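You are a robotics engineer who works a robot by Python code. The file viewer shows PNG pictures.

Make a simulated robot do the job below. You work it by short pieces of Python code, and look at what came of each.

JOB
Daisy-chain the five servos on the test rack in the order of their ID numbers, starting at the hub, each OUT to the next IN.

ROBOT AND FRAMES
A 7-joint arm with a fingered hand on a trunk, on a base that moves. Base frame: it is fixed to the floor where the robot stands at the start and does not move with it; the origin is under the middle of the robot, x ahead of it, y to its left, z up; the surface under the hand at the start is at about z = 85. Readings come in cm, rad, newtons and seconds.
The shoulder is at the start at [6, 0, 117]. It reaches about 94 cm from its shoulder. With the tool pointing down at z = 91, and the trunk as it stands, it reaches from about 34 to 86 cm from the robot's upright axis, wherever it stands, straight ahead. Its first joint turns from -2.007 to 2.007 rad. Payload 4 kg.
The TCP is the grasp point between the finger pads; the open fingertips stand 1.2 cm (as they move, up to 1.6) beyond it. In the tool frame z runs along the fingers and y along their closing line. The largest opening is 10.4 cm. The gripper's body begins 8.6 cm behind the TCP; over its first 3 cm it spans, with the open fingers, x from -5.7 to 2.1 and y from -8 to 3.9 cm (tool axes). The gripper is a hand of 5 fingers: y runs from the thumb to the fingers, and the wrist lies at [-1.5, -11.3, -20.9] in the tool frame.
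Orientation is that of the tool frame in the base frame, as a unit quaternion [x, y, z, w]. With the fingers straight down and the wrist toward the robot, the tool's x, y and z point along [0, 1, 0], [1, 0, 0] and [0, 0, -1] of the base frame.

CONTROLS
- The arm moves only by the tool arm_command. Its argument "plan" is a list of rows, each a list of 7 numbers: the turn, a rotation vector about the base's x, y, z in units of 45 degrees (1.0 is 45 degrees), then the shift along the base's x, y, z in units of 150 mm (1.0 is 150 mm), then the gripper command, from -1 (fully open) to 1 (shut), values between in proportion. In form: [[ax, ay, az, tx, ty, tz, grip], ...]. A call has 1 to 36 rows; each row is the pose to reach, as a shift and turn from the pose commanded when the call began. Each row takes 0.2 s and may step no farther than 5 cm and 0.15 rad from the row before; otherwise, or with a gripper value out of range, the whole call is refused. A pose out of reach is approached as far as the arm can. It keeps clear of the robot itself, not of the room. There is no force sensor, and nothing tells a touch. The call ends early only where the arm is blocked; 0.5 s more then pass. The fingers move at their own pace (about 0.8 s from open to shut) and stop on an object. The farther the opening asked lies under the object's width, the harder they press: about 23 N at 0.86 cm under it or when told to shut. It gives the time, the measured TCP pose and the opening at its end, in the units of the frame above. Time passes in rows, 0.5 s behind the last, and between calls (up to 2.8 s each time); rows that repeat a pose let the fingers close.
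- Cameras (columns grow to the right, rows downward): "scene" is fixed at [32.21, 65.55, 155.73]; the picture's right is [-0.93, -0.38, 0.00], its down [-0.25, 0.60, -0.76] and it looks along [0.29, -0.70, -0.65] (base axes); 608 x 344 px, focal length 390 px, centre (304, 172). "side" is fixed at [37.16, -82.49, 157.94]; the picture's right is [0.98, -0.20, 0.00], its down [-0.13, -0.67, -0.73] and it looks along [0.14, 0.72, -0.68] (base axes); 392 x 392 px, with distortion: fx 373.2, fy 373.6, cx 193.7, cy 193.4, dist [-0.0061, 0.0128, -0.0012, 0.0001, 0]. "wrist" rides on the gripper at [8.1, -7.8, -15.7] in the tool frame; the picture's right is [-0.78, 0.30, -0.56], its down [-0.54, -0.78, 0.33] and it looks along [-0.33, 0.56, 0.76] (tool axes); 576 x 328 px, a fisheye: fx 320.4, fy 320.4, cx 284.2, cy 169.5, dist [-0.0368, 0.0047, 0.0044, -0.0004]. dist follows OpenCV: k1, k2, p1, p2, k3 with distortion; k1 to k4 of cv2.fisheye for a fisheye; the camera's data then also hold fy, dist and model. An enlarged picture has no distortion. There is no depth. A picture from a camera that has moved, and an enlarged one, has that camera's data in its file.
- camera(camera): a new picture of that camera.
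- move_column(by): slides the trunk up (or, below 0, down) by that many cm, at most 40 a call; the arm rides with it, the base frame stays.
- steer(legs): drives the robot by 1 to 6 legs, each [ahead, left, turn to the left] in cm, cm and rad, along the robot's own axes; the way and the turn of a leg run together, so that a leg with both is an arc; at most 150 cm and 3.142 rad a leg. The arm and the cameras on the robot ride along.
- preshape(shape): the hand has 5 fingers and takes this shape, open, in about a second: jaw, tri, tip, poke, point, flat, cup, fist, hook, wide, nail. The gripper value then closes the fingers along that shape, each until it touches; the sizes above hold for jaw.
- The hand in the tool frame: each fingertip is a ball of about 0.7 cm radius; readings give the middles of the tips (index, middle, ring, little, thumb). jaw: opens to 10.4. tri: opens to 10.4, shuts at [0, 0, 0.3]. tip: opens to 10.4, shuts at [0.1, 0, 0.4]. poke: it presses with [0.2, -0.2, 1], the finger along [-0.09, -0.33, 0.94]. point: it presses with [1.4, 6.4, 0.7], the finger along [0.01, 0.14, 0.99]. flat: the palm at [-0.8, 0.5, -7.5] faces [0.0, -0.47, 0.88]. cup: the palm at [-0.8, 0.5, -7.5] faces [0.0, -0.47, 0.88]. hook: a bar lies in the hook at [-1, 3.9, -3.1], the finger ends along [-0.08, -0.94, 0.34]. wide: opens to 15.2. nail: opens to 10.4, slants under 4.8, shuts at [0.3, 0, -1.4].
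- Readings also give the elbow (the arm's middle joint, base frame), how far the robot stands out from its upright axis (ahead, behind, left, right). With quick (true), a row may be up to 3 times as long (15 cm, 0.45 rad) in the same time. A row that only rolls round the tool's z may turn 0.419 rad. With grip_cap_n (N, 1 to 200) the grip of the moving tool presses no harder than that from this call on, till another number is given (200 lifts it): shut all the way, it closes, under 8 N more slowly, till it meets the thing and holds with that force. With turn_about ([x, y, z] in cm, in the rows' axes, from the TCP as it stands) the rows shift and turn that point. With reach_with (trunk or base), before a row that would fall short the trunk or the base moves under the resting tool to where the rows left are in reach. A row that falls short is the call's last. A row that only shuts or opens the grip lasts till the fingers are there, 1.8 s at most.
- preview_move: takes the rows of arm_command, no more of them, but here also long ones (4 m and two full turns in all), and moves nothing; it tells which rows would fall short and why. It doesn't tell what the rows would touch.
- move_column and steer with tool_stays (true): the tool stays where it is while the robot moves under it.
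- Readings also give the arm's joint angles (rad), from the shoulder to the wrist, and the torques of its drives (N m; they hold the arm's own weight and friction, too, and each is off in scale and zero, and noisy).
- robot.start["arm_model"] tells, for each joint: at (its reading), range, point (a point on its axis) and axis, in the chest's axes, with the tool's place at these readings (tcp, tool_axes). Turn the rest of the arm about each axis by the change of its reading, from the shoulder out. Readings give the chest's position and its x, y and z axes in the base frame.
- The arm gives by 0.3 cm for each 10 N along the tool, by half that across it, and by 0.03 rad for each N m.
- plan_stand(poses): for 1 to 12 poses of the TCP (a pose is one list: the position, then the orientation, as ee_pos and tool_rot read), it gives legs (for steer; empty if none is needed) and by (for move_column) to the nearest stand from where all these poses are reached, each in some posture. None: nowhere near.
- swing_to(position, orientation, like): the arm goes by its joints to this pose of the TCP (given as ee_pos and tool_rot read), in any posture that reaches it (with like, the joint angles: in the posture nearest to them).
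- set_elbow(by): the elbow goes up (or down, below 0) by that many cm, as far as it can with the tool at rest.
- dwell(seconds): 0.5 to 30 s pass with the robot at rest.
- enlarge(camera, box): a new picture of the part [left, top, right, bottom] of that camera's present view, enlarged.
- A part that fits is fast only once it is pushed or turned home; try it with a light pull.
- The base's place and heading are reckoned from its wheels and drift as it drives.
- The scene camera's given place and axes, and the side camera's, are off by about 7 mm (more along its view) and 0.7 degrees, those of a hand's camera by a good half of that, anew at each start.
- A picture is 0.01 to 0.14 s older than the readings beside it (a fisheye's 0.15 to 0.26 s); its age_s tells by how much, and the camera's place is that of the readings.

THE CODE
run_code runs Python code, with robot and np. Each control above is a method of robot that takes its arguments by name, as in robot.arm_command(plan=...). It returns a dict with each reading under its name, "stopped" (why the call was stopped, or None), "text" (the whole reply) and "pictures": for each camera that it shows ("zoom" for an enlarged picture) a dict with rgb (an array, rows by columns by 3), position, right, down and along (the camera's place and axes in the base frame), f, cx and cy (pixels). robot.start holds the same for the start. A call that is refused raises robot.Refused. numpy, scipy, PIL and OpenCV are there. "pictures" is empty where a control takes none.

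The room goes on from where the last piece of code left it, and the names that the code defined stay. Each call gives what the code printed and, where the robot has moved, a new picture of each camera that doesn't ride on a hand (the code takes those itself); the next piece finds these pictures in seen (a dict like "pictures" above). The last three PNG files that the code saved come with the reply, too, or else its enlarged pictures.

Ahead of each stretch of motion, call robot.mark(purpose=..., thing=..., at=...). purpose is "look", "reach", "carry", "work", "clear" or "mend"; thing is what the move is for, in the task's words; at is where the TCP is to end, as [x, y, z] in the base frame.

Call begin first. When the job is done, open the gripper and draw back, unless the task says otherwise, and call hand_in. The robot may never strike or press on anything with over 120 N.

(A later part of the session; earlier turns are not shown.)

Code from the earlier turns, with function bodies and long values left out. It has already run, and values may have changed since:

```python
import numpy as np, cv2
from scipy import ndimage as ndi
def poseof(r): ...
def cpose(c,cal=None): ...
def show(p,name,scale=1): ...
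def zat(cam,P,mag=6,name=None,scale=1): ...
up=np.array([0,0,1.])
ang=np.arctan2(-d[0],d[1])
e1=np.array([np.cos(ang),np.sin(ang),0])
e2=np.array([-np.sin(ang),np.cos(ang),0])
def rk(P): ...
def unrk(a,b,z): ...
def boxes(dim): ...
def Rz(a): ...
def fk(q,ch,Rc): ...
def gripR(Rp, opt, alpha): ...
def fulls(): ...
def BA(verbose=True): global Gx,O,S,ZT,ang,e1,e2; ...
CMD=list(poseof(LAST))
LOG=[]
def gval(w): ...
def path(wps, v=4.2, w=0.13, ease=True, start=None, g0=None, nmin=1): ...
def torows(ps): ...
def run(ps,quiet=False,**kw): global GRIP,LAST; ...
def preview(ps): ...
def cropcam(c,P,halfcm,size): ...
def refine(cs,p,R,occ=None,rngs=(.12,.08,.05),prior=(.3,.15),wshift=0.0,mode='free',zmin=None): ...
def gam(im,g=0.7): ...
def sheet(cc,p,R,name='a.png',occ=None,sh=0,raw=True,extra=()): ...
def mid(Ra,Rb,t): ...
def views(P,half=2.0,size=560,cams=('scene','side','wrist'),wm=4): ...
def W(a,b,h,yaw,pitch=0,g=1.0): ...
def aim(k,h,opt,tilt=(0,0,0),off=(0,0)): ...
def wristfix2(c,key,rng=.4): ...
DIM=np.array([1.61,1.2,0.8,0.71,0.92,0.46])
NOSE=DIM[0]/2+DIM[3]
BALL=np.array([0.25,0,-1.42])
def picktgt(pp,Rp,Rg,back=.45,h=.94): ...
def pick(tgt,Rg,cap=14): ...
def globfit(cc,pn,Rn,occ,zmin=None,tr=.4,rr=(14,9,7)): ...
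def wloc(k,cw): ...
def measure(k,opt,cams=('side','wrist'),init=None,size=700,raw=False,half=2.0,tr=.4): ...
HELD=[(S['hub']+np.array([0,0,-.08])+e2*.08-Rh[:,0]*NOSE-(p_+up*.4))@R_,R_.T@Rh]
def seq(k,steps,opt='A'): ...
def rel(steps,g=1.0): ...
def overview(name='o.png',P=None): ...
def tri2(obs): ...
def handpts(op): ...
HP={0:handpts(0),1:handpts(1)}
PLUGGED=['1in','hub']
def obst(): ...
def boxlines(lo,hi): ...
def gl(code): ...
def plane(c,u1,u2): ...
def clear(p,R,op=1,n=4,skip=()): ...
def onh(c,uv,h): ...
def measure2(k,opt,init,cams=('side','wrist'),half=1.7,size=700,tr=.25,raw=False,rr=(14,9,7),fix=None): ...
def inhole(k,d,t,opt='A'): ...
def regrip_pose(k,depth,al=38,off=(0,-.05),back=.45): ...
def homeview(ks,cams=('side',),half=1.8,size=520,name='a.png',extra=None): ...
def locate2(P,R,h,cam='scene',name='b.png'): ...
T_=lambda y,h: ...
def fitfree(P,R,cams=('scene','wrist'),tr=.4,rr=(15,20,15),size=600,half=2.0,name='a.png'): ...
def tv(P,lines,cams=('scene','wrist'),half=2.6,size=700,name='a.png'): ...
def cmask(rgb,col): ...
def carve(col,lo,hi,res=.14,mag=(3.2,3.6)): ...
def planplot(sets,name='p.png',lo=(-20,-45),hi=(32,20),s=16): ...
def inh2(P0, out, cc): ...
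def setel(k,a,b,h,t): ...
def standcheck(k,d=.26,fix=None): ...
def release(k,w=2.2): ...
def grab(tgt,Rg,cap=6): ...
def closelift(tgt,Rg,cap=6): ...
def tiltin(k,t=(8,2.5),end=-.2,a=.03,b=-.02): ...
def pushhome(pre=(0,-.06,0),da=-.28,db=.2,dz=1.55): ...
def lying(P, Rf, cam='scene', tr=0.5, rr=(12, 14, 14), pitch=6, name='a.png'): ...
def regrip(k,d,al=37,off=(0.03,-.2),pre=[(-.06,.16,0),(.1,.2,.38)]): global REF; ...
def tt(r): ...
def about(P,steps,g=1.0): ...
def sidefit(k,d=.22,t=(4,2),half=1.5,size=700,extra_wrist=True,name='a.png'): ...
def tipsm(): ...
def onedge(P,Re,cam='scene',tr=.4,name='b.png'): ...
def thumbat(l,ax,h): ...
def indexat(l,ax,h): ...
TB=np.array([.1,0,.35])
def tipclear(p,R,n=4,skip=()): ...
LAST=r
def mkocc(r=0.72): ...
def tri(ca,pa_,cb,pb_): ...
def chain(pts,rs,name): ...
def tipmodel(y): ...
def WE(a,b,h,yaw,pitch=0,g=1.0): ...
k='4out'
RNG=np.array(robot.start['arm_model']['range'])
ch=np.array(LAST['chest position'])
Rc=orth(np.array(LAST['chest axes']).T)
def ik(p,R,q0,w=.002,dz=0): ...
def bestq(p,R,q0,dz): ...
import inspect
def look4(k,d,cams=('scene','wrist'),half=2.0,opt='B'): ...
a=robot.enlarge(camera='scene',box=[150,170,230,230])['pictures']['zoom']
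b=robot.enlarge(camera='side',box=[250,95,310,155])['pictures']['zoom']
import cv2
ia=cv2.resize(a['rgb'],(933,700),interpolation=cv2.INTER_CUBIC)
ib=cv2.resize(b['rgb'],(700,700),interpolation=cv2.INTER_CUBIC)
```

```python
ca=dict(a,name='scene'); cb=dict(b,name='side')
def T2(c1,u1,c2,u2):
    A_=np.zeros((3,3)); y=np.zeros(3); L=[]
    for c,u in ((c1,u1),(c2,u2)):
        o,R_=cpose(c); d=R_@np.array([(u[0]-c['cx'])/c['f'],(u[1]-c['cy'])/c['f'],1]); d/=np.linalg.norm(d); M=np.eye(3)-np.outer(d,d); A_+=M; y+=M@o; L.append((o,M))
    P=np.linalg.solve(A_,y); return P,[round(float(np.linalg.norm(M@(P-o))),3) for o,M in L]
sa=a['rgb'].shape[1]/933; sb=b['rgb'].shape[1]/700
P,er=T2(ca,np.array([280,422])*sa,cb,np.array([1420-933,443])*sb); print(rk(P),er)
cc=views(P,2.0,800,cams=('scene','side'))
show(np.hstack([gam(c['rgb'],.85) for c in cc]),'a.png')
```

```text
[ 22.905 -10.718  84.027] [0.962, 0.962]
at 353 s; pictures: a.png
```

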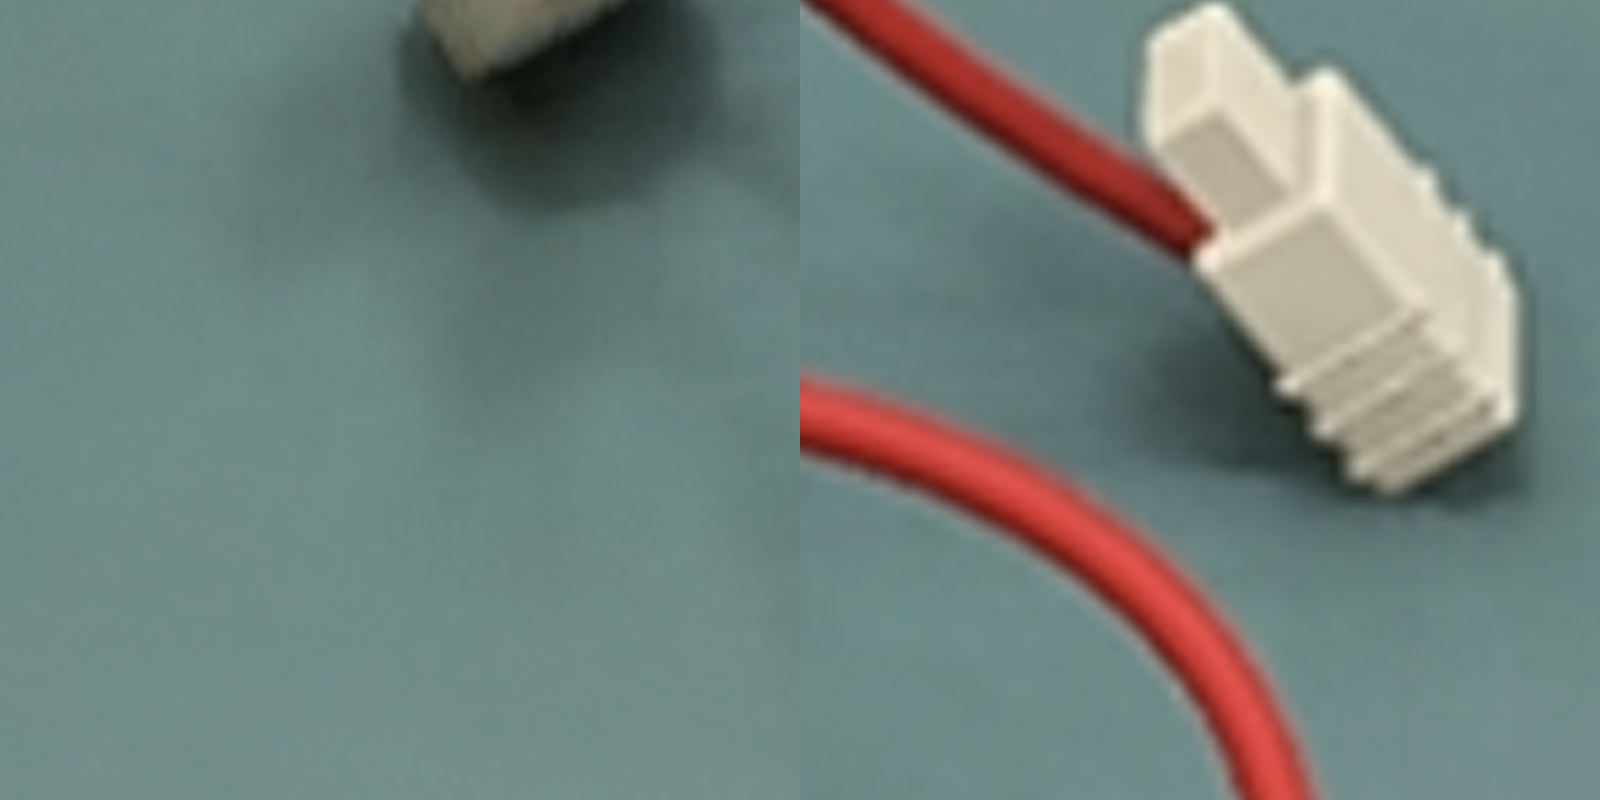

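```python
cc=views(P,4.0,800,cams=('scene','side'))
obs=[]
for c in cc:
    m=(c['rgb'].astype(int).sum(2)>520)&(c['rgb'][...,0]>c['rgb'][...,2])
    lab_,n_=ndi.label(m); i=np.argmax(ndi.sum(m,lab_,range(1,n_+1)))+1; v_,u_=ndi.center_of_mass(lab_==i); obs.append((c,(u_,v_))); print(u_,v_)
P,er=tri2(obs); print(rk(P)-[0,0,ZT],er)
cc=views(P,2.0,800,cams=('scene','side'))
show(np.hstack([gam(c['rgb'],.85) for c in cc]),'a.png')
```

```text
498.1049334377447 133.76898981989038
468.28542218856495 295.50215827338127
[ 21.836 -12.152   1.443] [0.05, 0.05]
at 353 s; pictures: a.png
```

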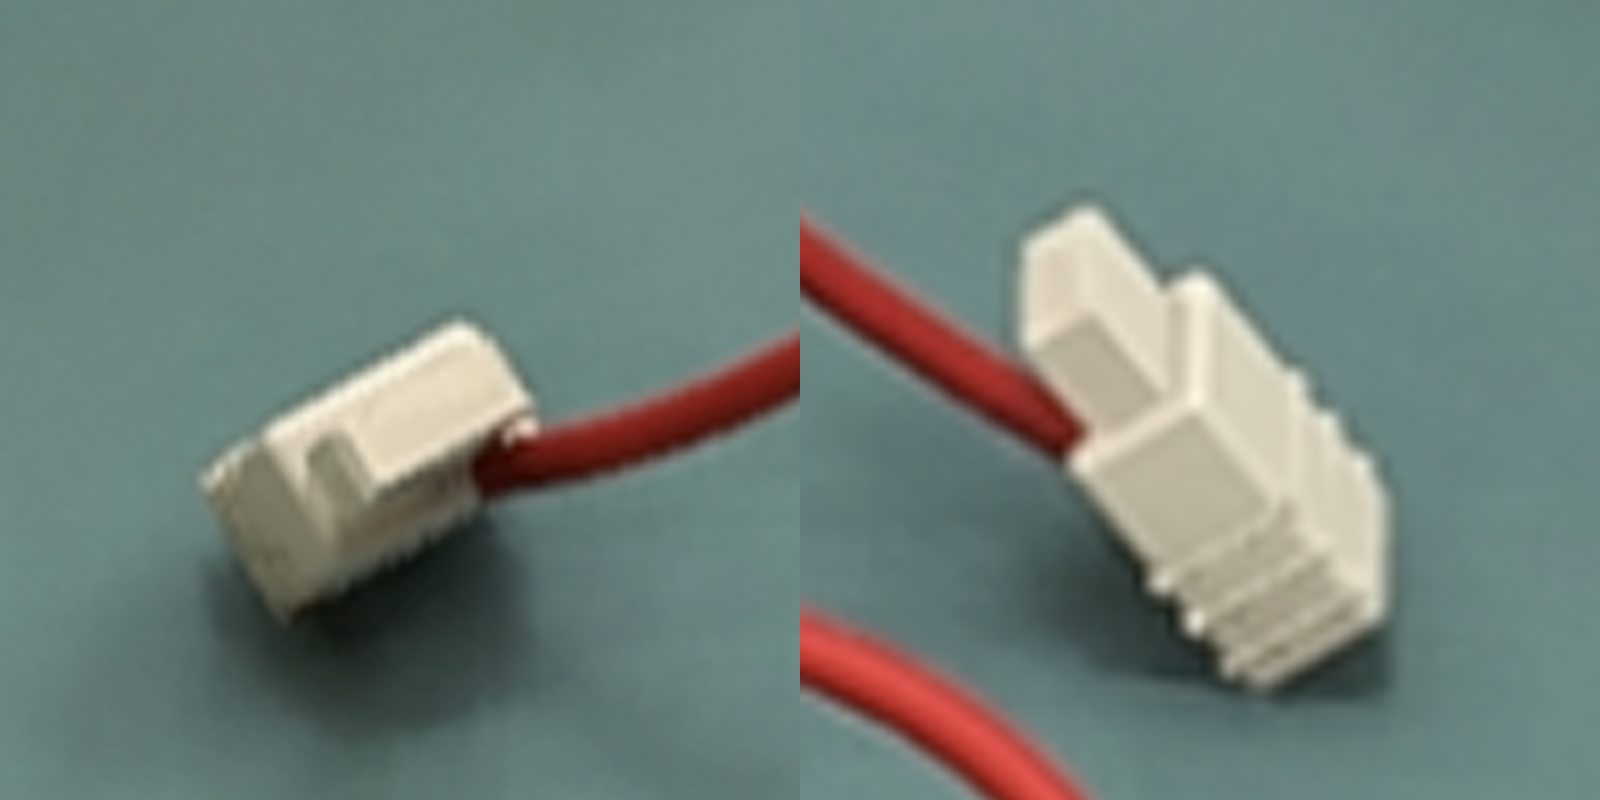

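```python
N0,er=tri2([(cc[0],(420,415)),(cc[1],(262,280))]); print(rk(N0)-[0,0,ZT],er)
Na,e_=tri2([(cc[0],(355,455)),(cc[1],(258,228))]); Nb,e2_=tri2([(cc[0],(485,378)),(cc[1],(268,333))]); print(rk(Na)-rk(Nb),e_,e2_)
n_=N0-P; n_/=np.linalg.norm(n_); y_=Na-Nb; y_-=n_*(y_@n_); y_/=np.linalg.norm(y_); Rq=np.array([n_,y_,np.cross(n_,y_)]).T
pq=N0-n_*NOSE
for t_,r_ in ((.3,(15,15,15)),(.15,(7,7,7))):
    pq,Rq,fv=globfit(cc,pq,Rq,None,None,t_,r_)
pq,Rq,i=refine(cc,pq,Rq,None,rngs=(.06,.04)); print(i)
Bm=np.array([e1,e2,up]); print(rk(pq)-[0,0,ZT]); print((Bm@Rq).T.round(2)); print('lowest',min(((V@Rq.T)+pq)[:,2].min() for V in boxes(DIM))-ZT)
sheet(cc,pq,Rq,raw=False)
```

```text
[ 21.416 -11.512   1.97 ] [0.03, 0.03]
[0.47  0.617 0.092] [0.01, 0.01] [0.03, 0.03]
{'n': [101, 189], 'med': 0.004, 'shift': array([0., 0., 0.])}
[ 22.112 -12.216   0.886]
[[-0.5   0.47  0.73]
 [ 0.71  0.7   0.03]
 [-0.5   0.53 -0.69]]
lowest 0.04276656010344482
at 353 s; pictures: a.png
```

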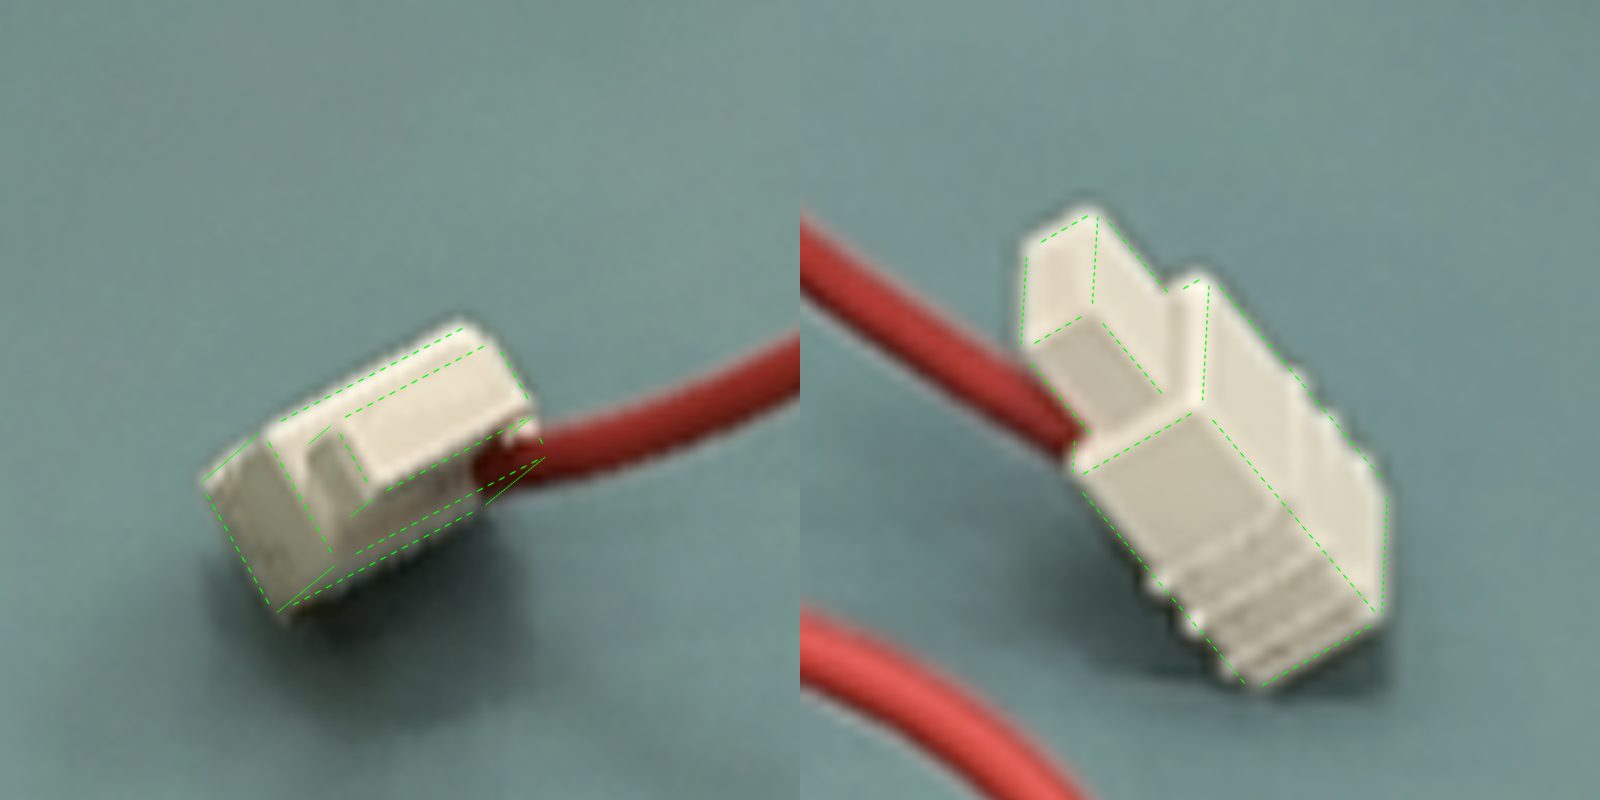

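```python
print(RNG.round(2).tolist()); print(BALL, NOSE, DIM)
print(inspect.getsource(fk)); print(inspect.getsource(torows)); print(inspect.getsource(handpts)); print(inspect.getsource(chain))
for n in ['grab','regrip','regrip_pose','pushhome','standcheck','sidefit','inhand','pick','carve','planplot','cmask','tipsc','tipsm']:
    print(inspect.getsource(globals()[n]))
last=None
for i,r_ in enumerate(LOG):
    q=np.array(r_['joint angles'])
    if last is None or np.abs(q-last).max()>.5:
        p_,R_=poseof(r_); print(i,r_['clock'],r_.get('shape'),q.round(2).tolist(),(rk(p_)-[0,0,ZT]).round(1),'z',(Bm@R_[:,2]).round(2),'y',(Bm@R_[:,1]).round(2),round(r_['chest position'][2],1)); last=q
```

```text
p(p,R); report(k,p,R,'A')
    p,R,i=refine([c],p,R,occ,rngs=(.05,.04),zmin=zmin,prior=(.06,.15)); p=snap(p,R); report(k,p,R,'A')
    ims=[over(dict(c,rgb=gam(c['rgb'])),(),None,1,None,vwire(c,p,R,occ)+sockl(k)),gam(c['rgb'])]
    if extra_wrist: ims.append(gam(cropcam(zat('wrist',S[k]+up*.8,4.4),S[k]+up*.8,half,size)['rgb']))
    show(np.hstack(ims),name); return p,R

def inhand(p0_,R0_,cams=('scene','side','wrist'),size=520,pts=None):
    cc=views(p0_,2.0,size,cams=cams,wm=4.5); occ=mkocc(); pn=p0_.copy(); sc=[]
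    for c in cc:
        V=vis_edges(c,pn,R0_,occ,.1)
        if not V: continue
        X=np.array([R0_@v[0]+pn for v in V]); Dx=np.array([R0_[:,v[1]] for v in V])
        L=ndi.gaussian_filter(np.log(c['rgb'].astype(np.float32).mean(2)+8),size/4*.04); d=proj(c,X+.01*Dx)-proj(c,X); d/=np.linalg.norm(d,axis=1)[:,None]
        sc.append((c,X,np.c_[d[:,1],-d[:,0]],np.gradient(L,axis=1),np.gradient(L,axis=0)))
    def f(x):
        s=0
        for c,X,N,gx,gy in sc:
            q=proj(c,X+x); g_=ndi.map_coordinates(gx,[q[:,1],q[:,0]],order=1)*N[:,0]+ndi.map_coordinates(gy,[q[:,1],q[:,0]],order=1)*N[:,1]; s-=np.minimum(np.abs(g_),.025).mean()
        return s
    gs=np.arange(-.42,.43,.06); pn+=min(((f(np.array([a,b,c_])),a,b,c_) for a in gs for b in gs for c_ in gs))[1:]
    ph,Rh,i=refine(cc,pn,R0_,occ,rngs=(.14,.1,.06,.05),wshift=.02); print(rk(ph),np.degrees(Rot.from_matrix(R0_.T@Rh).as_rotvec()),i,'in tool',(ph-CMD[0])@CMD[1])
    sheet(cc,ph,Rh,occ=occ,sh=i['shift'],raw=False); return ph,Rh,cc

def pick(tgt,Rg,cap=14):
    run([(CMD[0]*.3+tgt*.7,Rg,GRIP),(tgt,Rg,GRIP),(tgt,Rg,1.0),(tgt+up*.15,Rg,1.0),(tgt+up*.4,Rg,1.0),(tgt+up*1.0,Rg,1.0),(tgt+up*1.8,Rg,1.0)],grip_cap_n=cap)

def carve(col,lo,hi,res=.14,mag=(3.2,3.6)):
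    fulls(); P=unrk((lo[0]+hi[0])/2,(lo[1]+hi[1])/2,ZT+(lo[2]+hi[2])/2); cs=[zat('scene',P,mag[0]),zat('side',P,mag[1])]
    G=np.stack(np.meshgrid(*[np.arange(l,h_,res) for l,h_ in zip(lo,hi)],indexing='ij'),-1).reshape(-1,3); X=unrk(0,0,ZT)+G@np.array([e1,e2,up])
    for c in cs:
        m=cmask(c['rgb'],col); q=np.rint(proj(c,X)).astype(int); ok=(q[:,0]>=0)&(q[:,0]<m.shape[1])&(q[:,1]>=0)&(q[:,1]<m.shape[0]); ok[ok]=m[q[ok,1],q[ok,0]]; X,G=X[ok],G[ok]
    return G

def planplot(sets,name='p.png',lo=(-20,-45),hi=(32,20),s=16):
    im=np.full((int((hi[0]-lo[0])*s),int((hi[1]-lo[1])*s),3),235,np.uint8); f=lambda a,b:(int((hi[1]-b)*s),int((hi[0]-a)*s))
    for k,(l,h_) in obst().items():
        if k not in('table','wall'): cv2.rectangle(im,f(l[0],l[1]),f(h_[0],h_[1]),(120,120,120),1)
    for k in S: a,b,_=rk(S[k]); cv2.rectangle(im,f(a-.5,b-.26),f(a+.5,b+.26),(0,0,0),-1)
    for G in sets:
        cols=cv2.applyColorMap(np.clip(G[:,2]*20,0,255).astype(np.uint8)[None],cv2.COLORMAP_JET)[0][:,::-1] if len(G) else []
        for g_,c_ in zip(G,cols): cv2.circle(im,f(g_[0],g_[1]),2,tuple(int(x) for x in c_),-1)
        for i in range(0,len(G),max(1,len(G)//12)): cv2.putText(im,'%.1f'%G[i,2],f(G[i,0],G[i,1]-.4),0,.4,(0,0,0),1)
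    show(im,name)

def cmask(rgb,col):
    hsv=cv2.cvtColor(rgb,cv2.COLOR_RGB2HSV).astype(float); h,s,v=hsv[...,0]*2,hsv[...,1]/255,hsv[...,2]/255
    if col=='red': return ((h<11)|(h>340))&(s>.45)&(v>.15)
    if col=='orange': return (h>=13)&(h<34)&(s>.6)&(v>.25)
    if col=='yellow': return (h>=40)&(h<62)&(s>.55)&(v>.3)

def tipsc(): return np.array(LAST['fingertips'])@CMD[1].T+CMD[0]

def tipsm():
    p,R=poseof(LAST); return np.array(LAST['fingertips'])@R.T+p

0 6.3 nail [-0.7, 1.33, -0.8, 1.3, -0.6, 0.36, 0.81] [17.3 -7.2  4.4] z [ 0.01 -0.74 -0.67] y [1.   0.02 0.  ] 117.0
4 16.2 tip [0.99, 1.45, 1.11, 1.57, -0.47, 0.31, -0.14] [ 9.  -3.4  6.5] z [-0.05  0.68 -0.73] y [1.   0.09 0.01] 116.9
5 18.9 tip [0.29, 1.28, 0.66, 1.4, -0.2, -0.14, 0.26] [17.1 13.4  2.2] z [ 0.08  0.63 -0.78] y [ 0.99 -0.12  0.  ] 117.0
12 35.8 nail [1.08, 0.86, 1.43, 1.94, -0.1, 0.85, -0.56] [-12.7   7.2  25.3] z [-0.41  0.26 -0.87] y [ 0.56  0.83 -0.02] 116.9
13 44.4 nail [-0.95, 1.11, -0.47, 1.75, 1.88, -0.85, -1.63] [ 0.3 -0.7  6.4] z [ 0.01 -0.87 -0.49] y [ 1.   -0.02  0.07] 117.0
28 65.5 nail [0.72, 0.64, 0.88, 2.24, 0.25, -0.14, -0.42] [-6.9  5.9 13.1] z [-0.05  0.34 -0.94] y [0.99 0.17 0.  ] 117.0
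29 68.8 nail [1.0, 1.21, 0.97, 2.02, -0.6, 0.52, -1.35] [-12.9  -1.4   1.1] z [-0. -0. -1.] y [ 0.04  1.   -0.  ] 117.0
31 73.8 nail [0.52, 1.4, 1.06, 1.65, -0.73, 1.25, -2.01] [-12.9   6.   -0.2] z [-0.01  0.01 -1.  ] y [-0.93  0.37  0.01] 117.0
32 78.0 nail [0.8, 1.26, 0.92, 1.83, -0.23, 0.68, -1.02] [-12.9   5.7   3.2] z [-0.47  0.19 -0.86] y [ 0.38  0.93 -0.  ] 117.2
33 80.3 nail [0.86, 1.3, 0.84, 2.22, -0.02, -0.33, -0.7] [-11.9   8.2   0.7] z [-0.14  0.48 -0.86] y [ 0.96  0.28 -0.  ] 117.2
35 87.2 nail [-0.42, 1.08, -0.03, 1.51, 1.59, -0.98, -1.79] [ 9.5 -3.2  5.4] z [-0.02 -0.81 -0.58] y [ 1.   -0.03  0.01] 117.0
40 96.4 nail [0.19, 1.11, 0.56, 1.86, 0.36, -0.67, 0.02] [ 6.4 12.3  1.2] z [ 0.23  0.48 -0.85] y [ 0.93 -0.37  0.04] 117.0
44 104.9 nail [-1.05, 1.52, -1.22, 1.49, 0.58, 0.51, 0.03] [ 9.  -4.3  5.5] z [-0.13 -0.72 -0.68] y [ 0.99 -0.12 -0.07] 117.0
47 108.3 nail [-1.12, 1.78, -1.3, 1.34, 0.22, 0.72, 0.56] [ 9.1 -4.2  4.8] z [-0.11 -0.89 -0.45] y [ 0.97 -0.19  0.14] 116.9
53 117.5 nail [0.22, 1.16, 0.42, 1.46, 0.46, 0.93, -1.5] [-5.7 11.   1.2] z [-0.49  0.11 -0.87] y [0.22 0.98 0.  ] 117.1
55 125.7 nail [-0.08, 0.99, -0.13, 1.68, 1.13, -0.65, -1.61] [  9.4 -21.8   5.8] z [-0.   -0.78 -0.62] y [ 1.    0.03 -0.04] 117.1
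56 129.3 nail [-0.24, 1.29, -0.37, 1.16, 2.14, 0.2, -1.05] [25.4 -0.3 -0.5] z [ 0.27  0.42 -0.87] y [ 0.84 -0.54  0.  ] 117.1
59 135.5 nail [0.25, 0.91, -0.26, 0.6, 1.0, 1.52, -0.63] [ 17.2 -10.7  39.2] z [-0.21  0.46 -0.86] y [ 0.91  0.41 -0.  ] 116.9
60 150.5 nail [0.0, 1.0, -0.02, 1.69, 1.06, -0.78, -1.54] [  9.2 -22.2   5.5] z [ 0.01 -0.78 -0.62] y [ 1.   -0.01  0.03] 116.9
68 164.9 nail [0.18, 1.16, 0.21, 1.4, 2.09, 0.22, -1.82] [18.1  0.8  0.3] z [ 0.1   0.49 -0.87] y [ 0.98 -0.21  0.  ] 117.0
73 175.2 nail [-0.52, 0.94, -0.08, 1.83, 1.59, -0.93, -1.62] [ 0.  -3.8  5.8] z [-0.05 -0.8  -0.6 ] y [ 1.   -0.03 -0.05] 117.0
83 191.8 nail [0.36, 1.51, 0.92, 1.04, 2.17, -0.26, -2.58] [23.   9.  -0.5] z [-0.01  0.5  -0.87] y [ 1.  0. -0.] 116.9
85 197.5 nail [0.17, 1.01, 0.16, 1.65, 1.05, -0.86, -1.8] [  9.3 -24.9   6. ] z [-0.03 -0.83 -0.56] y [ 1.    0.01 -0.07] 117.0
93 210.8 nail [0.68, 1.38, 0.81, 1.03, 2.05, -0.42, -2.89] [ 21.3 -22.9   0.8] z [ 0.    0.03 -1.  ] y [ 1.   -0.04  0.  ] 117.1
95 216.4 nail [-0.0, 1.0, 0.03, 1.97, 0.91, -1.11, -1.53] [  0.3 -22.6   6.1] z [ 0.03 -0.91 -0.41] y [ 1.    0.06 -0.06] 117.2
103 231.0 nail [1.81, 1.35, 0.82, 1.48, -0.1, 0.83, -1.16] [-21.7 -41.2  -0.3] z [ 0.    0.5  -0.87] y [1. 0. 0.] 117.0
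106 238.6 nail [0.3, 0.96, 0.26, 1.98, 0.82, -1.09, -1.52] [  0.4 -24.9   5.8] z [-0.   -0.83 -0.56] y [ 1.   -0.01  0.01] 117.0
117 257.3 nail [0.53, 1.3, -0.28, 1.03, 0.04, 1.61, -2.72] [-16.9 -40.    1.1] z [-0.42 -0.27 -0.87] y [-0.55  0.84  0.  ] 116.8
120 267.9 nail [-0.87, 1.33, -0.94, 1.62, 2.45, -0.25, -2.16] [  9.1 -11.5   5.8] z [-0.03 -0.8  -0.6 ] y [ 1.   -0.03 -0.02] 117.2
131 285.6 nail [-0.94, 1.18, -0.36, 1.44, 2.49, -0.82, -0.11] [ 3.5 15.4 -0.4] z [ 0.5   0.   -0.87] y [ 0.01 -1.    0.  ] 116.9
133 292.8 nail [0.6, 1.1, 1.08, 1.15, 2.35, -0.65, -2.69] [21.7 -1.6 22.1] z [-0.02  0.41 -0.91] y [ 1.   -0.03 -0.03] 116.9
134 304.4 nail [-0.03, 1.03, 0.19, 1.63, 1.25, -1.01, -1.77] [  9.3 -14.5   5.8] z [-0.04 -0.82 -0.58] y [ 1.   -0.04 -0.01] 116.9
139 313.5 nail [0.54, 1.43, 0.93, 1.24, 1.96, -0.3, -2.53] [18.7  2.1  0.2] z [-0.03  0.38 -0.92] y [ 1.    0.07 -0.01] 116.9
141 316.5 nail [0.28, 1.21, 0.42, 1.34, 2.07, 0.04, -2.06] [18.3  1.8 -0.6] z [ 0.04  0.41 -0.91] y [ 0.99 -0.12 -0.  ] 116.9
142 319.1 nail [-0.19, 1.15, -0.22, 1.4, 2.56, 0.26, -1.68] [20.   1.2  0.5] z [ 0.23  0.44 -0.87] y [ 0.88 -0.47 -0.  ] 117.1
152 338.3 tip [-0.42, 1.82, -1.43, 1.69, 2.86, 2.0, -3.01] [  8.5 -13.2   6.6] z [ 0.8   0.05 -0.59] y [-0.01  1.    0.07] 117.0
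at 353 s; pictures: none, as the robot has not moved
```

```python
print(RNG.round(2).tolist()); print(BALL, NOSE, DIM)
for i in (150,151,152):
    r_=LOG[i]; p_,R_=poseof(r_); print(i,r_['clock'],r_['joint angles'],(rk(p_)-[0,0,ZT]).round(1),'z',(Bm@R_[:,2]).round(2),'y',(Bm@R_[:,1]).round(2))
print(rk(np.array([17.2,-6.3,0])), ch, len(HP))
```

```text
[[-1.95, 1.95], [-0.31, 2.71], [-2.57, 2.57], [0.03, 2.65], [-2.86, 2.86], [-2.01, 2.01], [-3.0, 3.0]]
[ 0.25  0.   -1.42] 1.5150000000000001 [1.61 1.2  0.8  0.71 0.92 0.46]
150 330.3 [-0.464, 1.197, -0.564, 1.541, 2.684, 0.435, -1.326] [17.9  1.1  1.3] z [ 0.34  0.46 -0.82] y [ 0.81 -0.59  0.  ]
151 331.9 [-0.461, 1.138, -0.557, 1.566, 2.632, 0.407, -1.309] [18.   1.2  3.3] z [ 0.34  0.46 -0.82] y [ 0.8 -0.6  0. ]
152 338.3 [-0.421, 1.824, -1.429, 1.693, 2.861, 1.995, -3.014] [  8.5 -13.2   6.6] z [ 0.8   0.05 -0.59] y [-0.01  1.    0.07]
[-53.098  -5.287   0.   ] [ 17.29  -6.46 117.04] 5
at 353 s; pictures: none, as the robot has not moved
```

```python
cc=views(unrk(7,-13,ZT+5),10,900,cams=('scene',))
w=robot.camera(camera='wrist')['pictures']['wrist']['rgb']; w=cv2.resize(w,None,fx=900/576*1.0,fy=900/576*1.0,interpolation=cv2.INTER_CUBIC)
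c0=cropcam(zat('scene',unrk(7,-13,ZT+5),4),unrk(7,-13,ZT+5),10,900)
wim=np.zeros((900,900,3),np.uint8); wim[:w.shape[0],:w.shape[1]]=gam(w)
show(np.hstack([gam(c0['rgb']),wim]),'a.png')
```

```text
at 353 s; pictures: a.png
```

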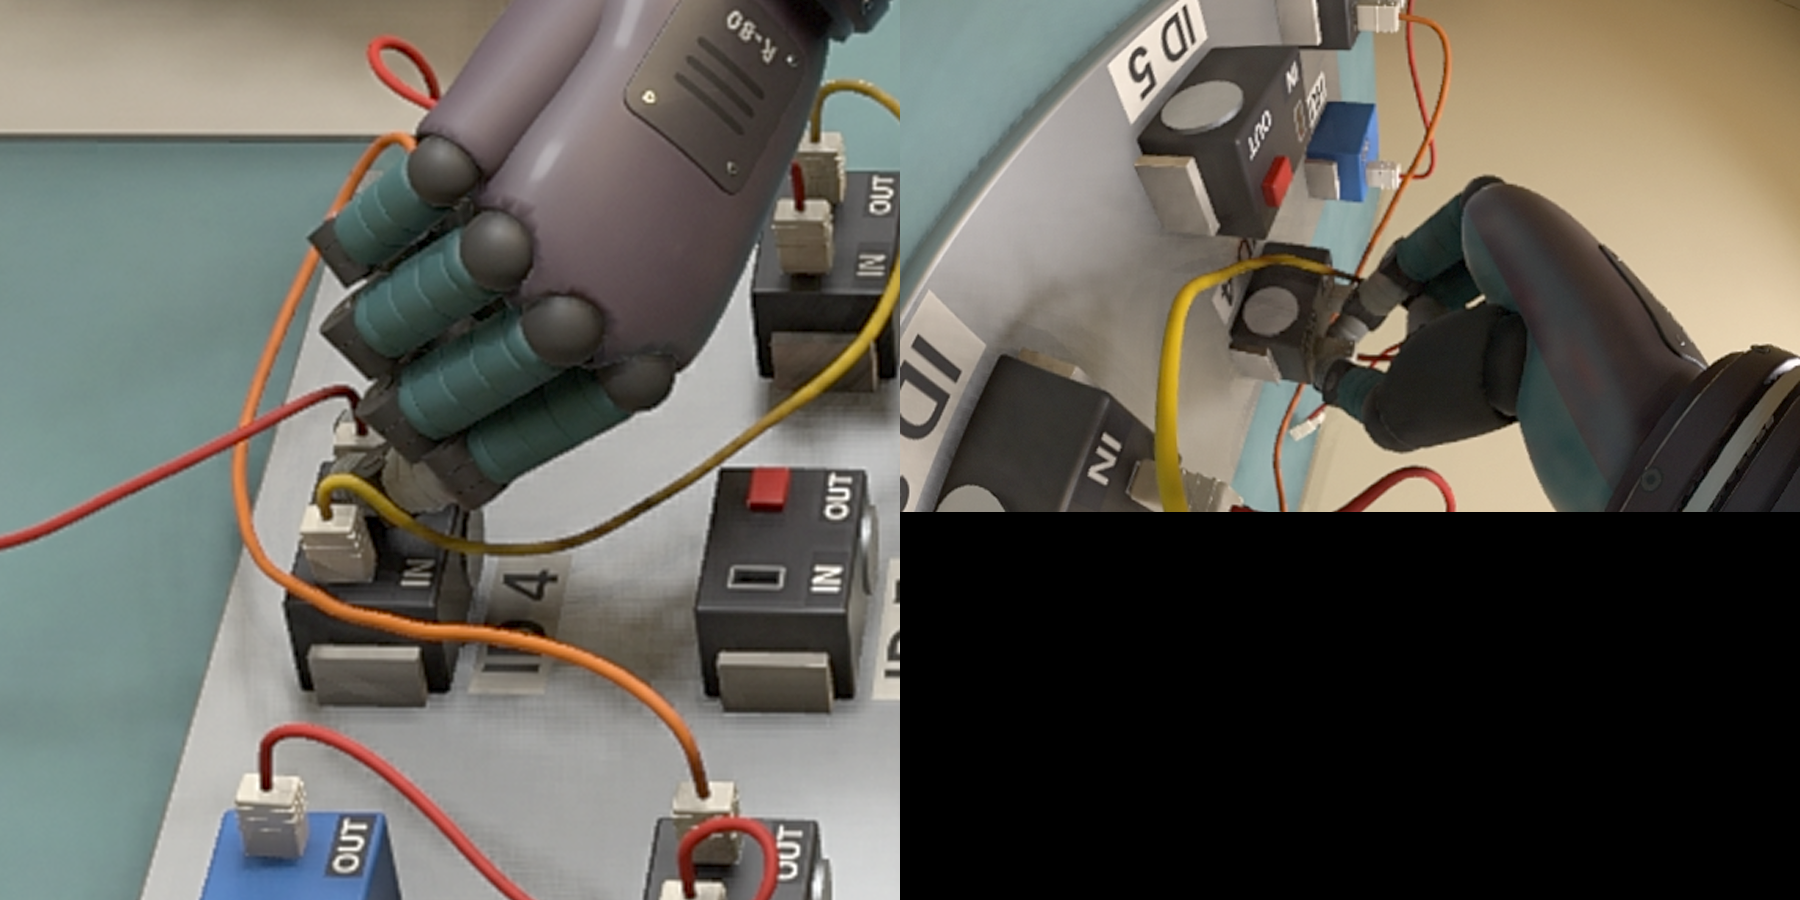

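```python
yq=np.degrees(np.arctan2(Rq[:,1]@e2,Rq[:,1]@e1))+90; print('nose yaw',yq)
def Rv(yaw,al=0): return gripR(Rz(ang+np.radians(yaw)),'A',al)
def atball(g,R_): return g-R_@BALL
gq=pq+.28*Rq[:,0]; print(rk(gq)-[0,0,ZT])
p0_,R0_=CMD[0].copy(),CMD[1].copy()
g2=gval(1.22)
out0=[(p0_-.15*up-.08*e2,R0_,1.0),(p0_-.15*up-.08*e2,R0_,g2)]
Rpk=Rv(yq)
wps=[(p0_-.9*e1-.15*e2+.8*up,R0_,g2),(p0_-1.5*e1-.3*e2+3.0*up,mid(R0_,Rpk,.06),g2),(unrk(11,-13,ZT+12.5),mid(R0_,Rpk,.45),gval(3)),(unrk(18.5,-12.3,ZT+11),mid(R0_,Rpk,.9),gval(5))]
out1=path(wps,start=out0[-1][:2],g0=g2)
print(len(out1)); preview(out0+out1)
print([clear(p,R,3,1)[0] for p,R,g in out1])
Y2=30; g_end=unrk(21.6,-7.3,ZT+1.1)
key=[wps[1],wps[2],wps[3],(atball(gq+up*3,Rpk),Rpk,0),(atball(gq,Rpk),Rpk,0),(atball(gq+up*3.5,Rpk),Rpk,0)]
for t in (.33,.66,1): R_=Rv(yq+(Y2-yq)*t); key.append((atball(gq+(g_end-gq)*t+up*3.5,R_),R_,0))
key.append((atball(g_end,Rv(Y2)),Rv(Y2),0)); key.append((atball(g_end,Rv(Y2,30)),Rv(Y2,30),0))
H0=[HELD[0].copy(),HELD[1].copy()]
Rf=Rz(ang+np.radians(Y2)); Rg=gripR(Rf,'A',30); pf=g_end*[1,1,0]+up*(ZT+.4); g_,tg=picktgt(pf,Rf,Rg,h=.72)
HELD[0]=(pf-tg)@Rg; HELD[1]=Rg.T@Rf
key+=[W(20,-7,5,25,0),W(14,-7,11,-20,25),W(6,-8,12,-70,60),W(0.5,-10.5,9,-90,88),(*aim('5in',.7,'A'),1),(*aim('5in',-1.2,'A'),1)]
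HELD[0],HELD[1]=H0
preview(key)
q=np.array(LAST['joint angles'])
for i in range(len(key)):
    pa,Ra=(key[i-1][:2] if i else CMD); pb,Rb=key[i][:2]
    for t in np.linspace(0,1,6)[1:]: q,e_=ik(pa+(pb-pa)*t,mid(Ra,Rb,t),q,w=.05)
    print(i,q.round(2),round(e_,2),clear(pb,Rb,1,2))
```

```text
nose yaw 134.84863253569577
[ 21.971 -12.084   1.09 ]
10
every row is in reach
fingertips at the last pose, as now bent (base frame): [[86.7, 14.2, 95.8], [86.6, 12.7, 102.0], [88.0, 11.9, 102.7], [89.1, 11.4, 103.3], [86.1, 12.6, 95.9]]
[(0.6, 'p4in', 'nails'), (3.02, 'p4in', 'nails'), (4.65, 'p4out', 'thumb'), (5.64, 'p4out', 'nails'), (6.05, 'p4out', 'nails'), (6.25, 'p4out', 'nails'), (6.68, 'p4out', 'nails'), (7.36, 'p4out', 'nails'), (8.09, 'p4out', 'nails'), (8.19, 'wall', 'little')]
would fall short: row 14, 15 (row 14: joint 5, 6 at its end (1 is at the shoulder); short by 0.8 cm and 0.105 rad; another posture of the arm reaches the last pose; with reach_with the robot looks for a place from which the rows are in reach)
fingertips at the last pose, as now bent (base frame): [[69.9, 7.4, 88.8], [67.0, 11.5, 92.7], [66.8, 11.1, 94.5], [66.8, 10.9, 95.7], [68.3, 6.8, 88.8]]
0 [-0.41  1.76 -1.45  1.71  2.72  2.   -2.93] 0.0 [(3.14, 'p4in', 'nails'), (3.16, 'p4out', 'nails')]
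1 [-0.44  1.61 -1.56  1.58  2.47  1.81 -2.4 ] 0.0 [(7.34, 'p4out', 'nails'), (7.77, 'p4in', 'nails')]
2 [-0.29  1.58 -1.56  1.1   2.26  1.56 -1.7 ] 0.0 [(8.19, 'wall', 'little'), (8.35, 'poster', 'wrist')]
3 [-0.15  1.69 -1.52  0.77  2.27  1.38 -1.52] 0.0 [(3.11, 'table', 'nails'), (3.75, 'poster', 'wrist')]
4 [-0.13  1.73 -1.5   0.74  2.28  1.34 -1.54] 0.0 [(0.11, 'table', 'nails'), (3.43, 'poster', 'wrist')]
5 [-0.15  1.68 -1.52  0.78  2.26  1.39 -1.52] 0.0 [(3.61, 'table', 'nails'), (3.83, 'poster', 'wrist')]
6 [-0.42  1.69 -1.51  1.12  2.21  1.09 -1.06] 0.0 [(3.61, 'table', 'nails'), (4.62, 'wall', 'index')]
7 [-0.59  1.74 -1.58  1.17  1.86  0.88 -0.21] 0.0 [(3.62, 'table', 'nails'), (4.95, 'wall', 'index')]
8 [-0.59  1.82 -1.78  0.93  1.43  1.12  0.82] 0.0 [(3.62, 'table', 'nails'), (5.93, 'wall', 'cam')]
9 [-0.57  1.87 -1.77  0.9   1.44  1.08  0.87] 0.0 [(0.12, 'table', 'nails'), (5.91, 'plate', 'little')]
10 [-0.74  1.92 -1.58  1.31  2.06  0.69  0.56] 0.0 [(0.23, 'table', 'nails'), (2.14, 'p4in', 'palm2')]
11 [-0.81  1.87 -1.6   1.42  1.94  0.75  0.66] 0.0 [(4.07, 'p4in', 'palm2'), (4.19, 'p4out', 'palm2')]
12 [-0.63  1.73 -1.84  0.94  1.21  1.64  1.61] 0.0 [(6.38, 'p4in', 'nails'), (7.05, 'wall', 'cam')]
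13 [0.13 1.28 0.15 0.64 0.   2.01 2.57] 0.33 [(7.03, 'p4in', 'nails'), (7.6, 'phub', 'nails')]
14 [0.48 1.33 0.36 0.87 0.24 1.94 2.53] 0.0 [(0.87, 'poster', 'cam'), (4.88, 'cap', 'index')]
15 [ 0.7   2.54  1.82  1.92  2.55  1.86 -0.01] 0.0 [(1.96, 'ID5', 'thumb'), (2.6, 'ID5h', 'nails')]
16 [0.73 2.57 1.79 1.89 2.53 1.83 0.02] 0.0 [(0.06, 'ID5', 'thumb'), (1.01, 'ID5h', 'nails')]
at 353 s; pictures: scene, side
```

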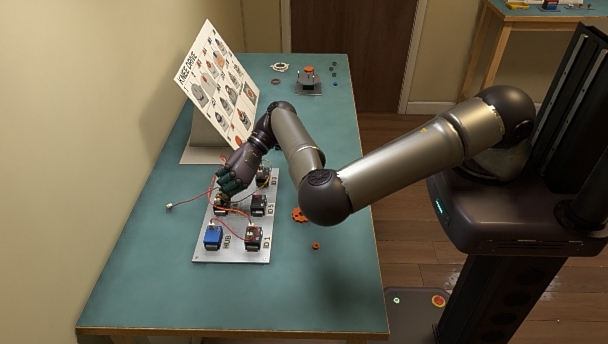

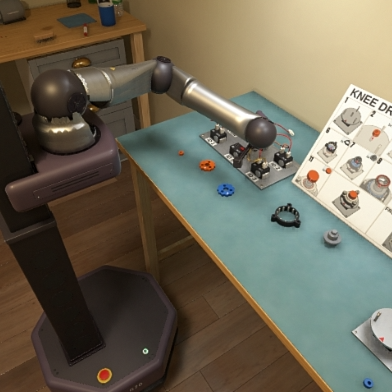

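```python
Y2=55; g_end=unrk(21.7,-7.6,ZT+1.1)
key=[wps[1],wps[2],wps[3],(atball(gq+up*3,Rpk),Rpk,0),(atball(gq,Rpk),Rpk,0),(atball(gq+up*3.5,Rpk),Rpk,0)]
for t in (.5,1): R_=Rv(yq+(Y2-yq)*t); key.append((atball(gq+(g_end-gq)*t+up*3.5,R_),R_,0))
key.append((atball(g_end,Rv(Y2)),Rv(Y2),0)); key.append((atball(g_end,Rv(Y2,30)),Rv(Y2,30),0))
Rf=Rz(ang+np.radians(Y2)); Rg=gripR(Rf,'A',30); pf=g_end*[1,1,0]+up*(ZT+.4); g_,tg=picktgt(pf,Rf,Rg,h=.72)
HELD[0]=(pf-tg)@Rg; HELD[1]=Rg.T@Rf
key+=[W(20.5,-8,5,60,5),W(14,-9,11,75,30),W(6,-10,12,85,60),W(0.5,-10.5,9,90,85),(*aim('5in',.7,'A'),1),(*aim('5in',-.9,'A'),1)]
HELD[0],HELD[1]=H0
preview(key)
q=np.array(LAST['joint angles'])
for i in range(len(key)):
    pa,Ra=(key[i-1][:2] if i else CMD); pb,Rb=key[i][:2]
    for t in np.linspace(0,1,6)[1:]: q,e_=ik(pa+(pb-pa)*t,mid(Ra,Rb,t),q,w=.05)
    el=fk(q,ch,Rc)[2][3]
    print(i,q.round(2),round(e_,2),(rk(el)-[0,0,ZT]).round(0),clear(pb,Rb,1,2))
```

```text
every row is in reach
fingertips at the last pose, as now bent (base frame): [[69.9, 7.4, 89.1], [67.0, 11.5, 93.0], [66.8, 11.1, 94.8], [66.8, 10.9, 96.0], [68.3, 6.8, 89.1]]
0 [-0.41  1.76 -1.45  1.71  2.72  2.   -2.93] 0.0 [-16.   8.  25.] [(3.14, 'p4in', 'nails'), (3.16, 'p4out', 'nails')]
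1 [-0.44  1.61 -1.56  1.58  2.47  1.81 -2.4 ] 0.0 [-15.   9.  31.] [(7.34, 'p4out', 'nails'), (7.77, 'p4in', 'nails')]
2 [-0.29  1.58 -1.56  1.1   2.26  1.56 -1.7 ] 0.0 [-14.   4.  32.] [(8.19, 'wall', 'little'), (8.35, 'poster', 'wrist')]
3 [-0.15  1.69 -1.52  0.77  2.27  1.38 -1.52] 0.0 [-13.  -1.  28.] [(3.11, 'table', 'nails'), (3.75, 'poster', 'wrist')]
4 [-0.13  1.73 -1.5   0.74  2.28  1.34 -1.54] 0.0 [-13.  -1.  26.] [(0.11, 'table', 'nails'), (3.43, 'poster', 'wrist')]
5 [-0.15  1.68 -1.52  0.78  2.26  1.39 -1.52] 0.0 [-13.  -1.  28.] [(3.61, 'table', 'nails'), (3.83, 'poster', 'wrist')]
6 [-0.47  1.69 -1.51  1.15  2.17  1.04 -0.95] 0.0 [-16.  10.  28.] [(3.61, 'table', 'nails'), (4.55, 'wall', 'index')]
7 [-0.63  1.77 -1.64  1.13  1.7   0.9   0.14] 0.0 [-19.  14.  25.] [(3.62, 'table', 'nails'), (5.37, 'wall', 'index')]
8 [-0.62  1.82 -1.62  1.1   1.72  0.86  0.16] 0.0 [-19.  14.  23.] [(0.12, 'table', 'nails'), (5.23, 'plate', 'thumb')]
9 [-0.6   1.8  -1.42  1.32  2.47  0.85 -0.31] 0.0 [-19.  13.  24.] [(0.23, 'table', 'nails'), (2.7, 'p4in', 'wrist')]
10 [-0.61  1.75 -1.5   1.38  2.36  0.98 -0.36] 0.0 [-19.  14.  26.] [(4.46, 'table', 'nails'), (5.92, 'plate', 'thumb')]
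11 [-0.73  1.74 -1.71  1.56  2.09  1.16 -0.6 ] 0.0 [-21.  17.  26.] [(5.97, 'p4in', 'nails'), (6.96, 'p4out', 'nails')]
12 [-0.99  1.95 -1.83  1.82  1.95  1.1  -0.83] 0.0 [-29.  21.  19.] [(6.35, 'p4in', 'nails'), (6.72, 'p4out', 'nails')]
13 [-1.29  2.3  -1.76  1.96  1.83  0.93 -0.76] 0.0 [-40.  20.   9.] [(5.06, 'cap', 'nails'), (5.11, 'ID5', 'thumb')]
14 [-1.37  2.41 -1.69  1.92  1.76  0.89 -0.62] 0.0 [-42.  17.   6.] [(1.96, 'ID5', 'thumb'), (2.6, 'ID5h', 'nails')]
15 [-1.39  2.43 -1.67  1.89  1.76  0.88 -0.57] 0.0 [-43.  17.   6.] [(0.36, 'ID5', 'thumb'), (1.21, 'ID5h', 'nails')]
at 353 s; pictures: scene, side
```

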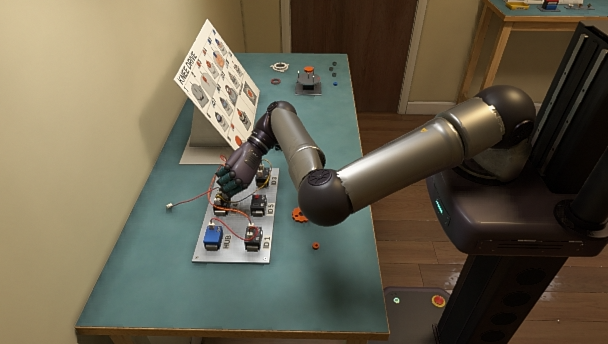

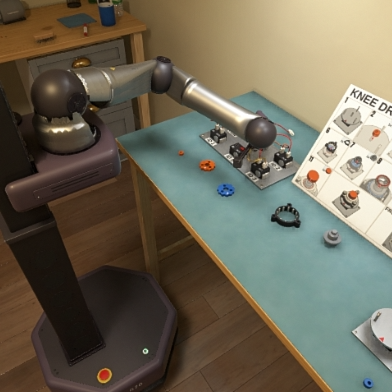

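```python
robot.mark(purpose='clear',thing='plug in ID4 OUT',at=[float(x) for x in out1[-1][0]])
wps=[(p0_-.9*e1-.15*e2+.8*up,R0_,g2),(p0_-1.5*e1-.3*e2+3.0*up,mid(R0_,Rpk,.06),g2),(unrk(11,-13,ZT+12.5),mid(R0_,Rpk,.45),gval(3)),(unrk(19,-12,ZT+10),mid(R0_,Rpk,.9),gval(7))]
out1=path(wps,start=out0[-1][:2],g0=g2)
mids=[(out0[-1][0]-.4*e1-.04*e2+.35*up,R0_,g2),(out0[-1][0]-.9*e1-.08*e2+1.0*up,R0_,g2)]
out1=path(wps[1:],start=mids[-1][:2],g0=g2)
preview(out0+mids+out1)
print([clear(p,R,3,1)[0] for p,R,g in mids+out1])
r=run(out0+mids+out1,grip_cap_n=200)
```

```text
every row is in reach
fingertips at the last pose, as now bent (base frame): [[87.0, 14.7, 94.8], [86.9, 13.2, 101.0], [88.4, 12.3, 101.7], [89.4, 11.8, 102.3], [86.4, 13.1, 94.9]]
[(-0.32, 'p4in', 'index'), (0.12, 'p4in', 'index'), (1.67, 'p4in', 'nails'), (3.54, 'p4in', 'nails'), (4.94, 'p4out', 'nails'), (5.77, 'p4out', 'nails'), (6.07, 'p4out', 'nails'), (6.25, 'p4out', 'nails'), (6.63, 'p4out', 'nails'), (7.26, 'p4out', 'nails'), (7.88, 'p4out', 'thumb'), (7.69, 'wall', 'little')]
t 356.2 tcp [ 18.943 -12.086  95.23 ] err [-0.057 -0.086  0.253] rot [-0.22  0.07  0.03] w 6.95 tips [-0.04, 4.22, 0.43] [-0.05, -4.41, 0.29] 
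 q [-0.281, 1.491, -1.403, 1.082, 2.11, 1.471, -1.752] tau [-0.45, -27.01, -7.42, -0.85, 1.13, 0.08, 0.01] elbow [-14.   4. 120.]
["joints allow a turn about the tool's z of: [2.967, -0.873]"]
at 356 s; pictures: scene, side
```

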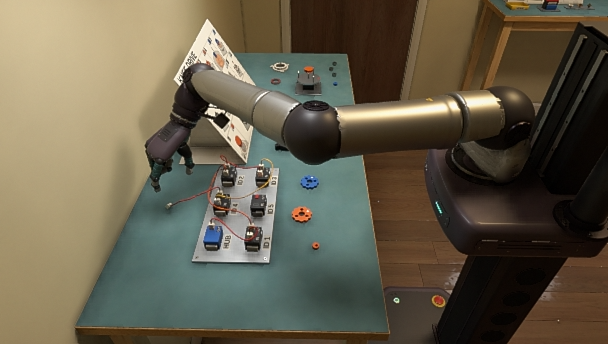

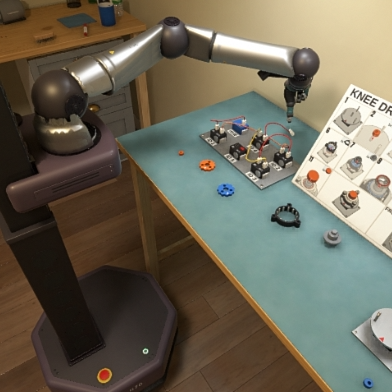

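```python
homeview(['4out','4in'],cams=('scene','side'),size=450,name='b.png')
cc=views(pq,2.0,600,cams=('scene','side'))
p2,R2,fv=globfit(cc,pq,Rq,None,None,.4,(15,15,15)); p2,R2,i=refine(cc,p2,R2,None,rngs=(.06,.04)); print(i,rk(p2)-[0,0,ZT]); print((Bm@R2).T.round(2))
sheet(cc,p2,R2,raw=False)
```

```text
{'n': [173, 147], 'med': 0.004, 'shift': array([0., 0., 0.])} [ 22.163 -12.262   0.919]
[[-0.46  0.41  0.78]
 [ 0.69  0.72  0.03]
 [-0.56  0.56 -0.62]]
at 356 s; pictures: b.png, a.png
```

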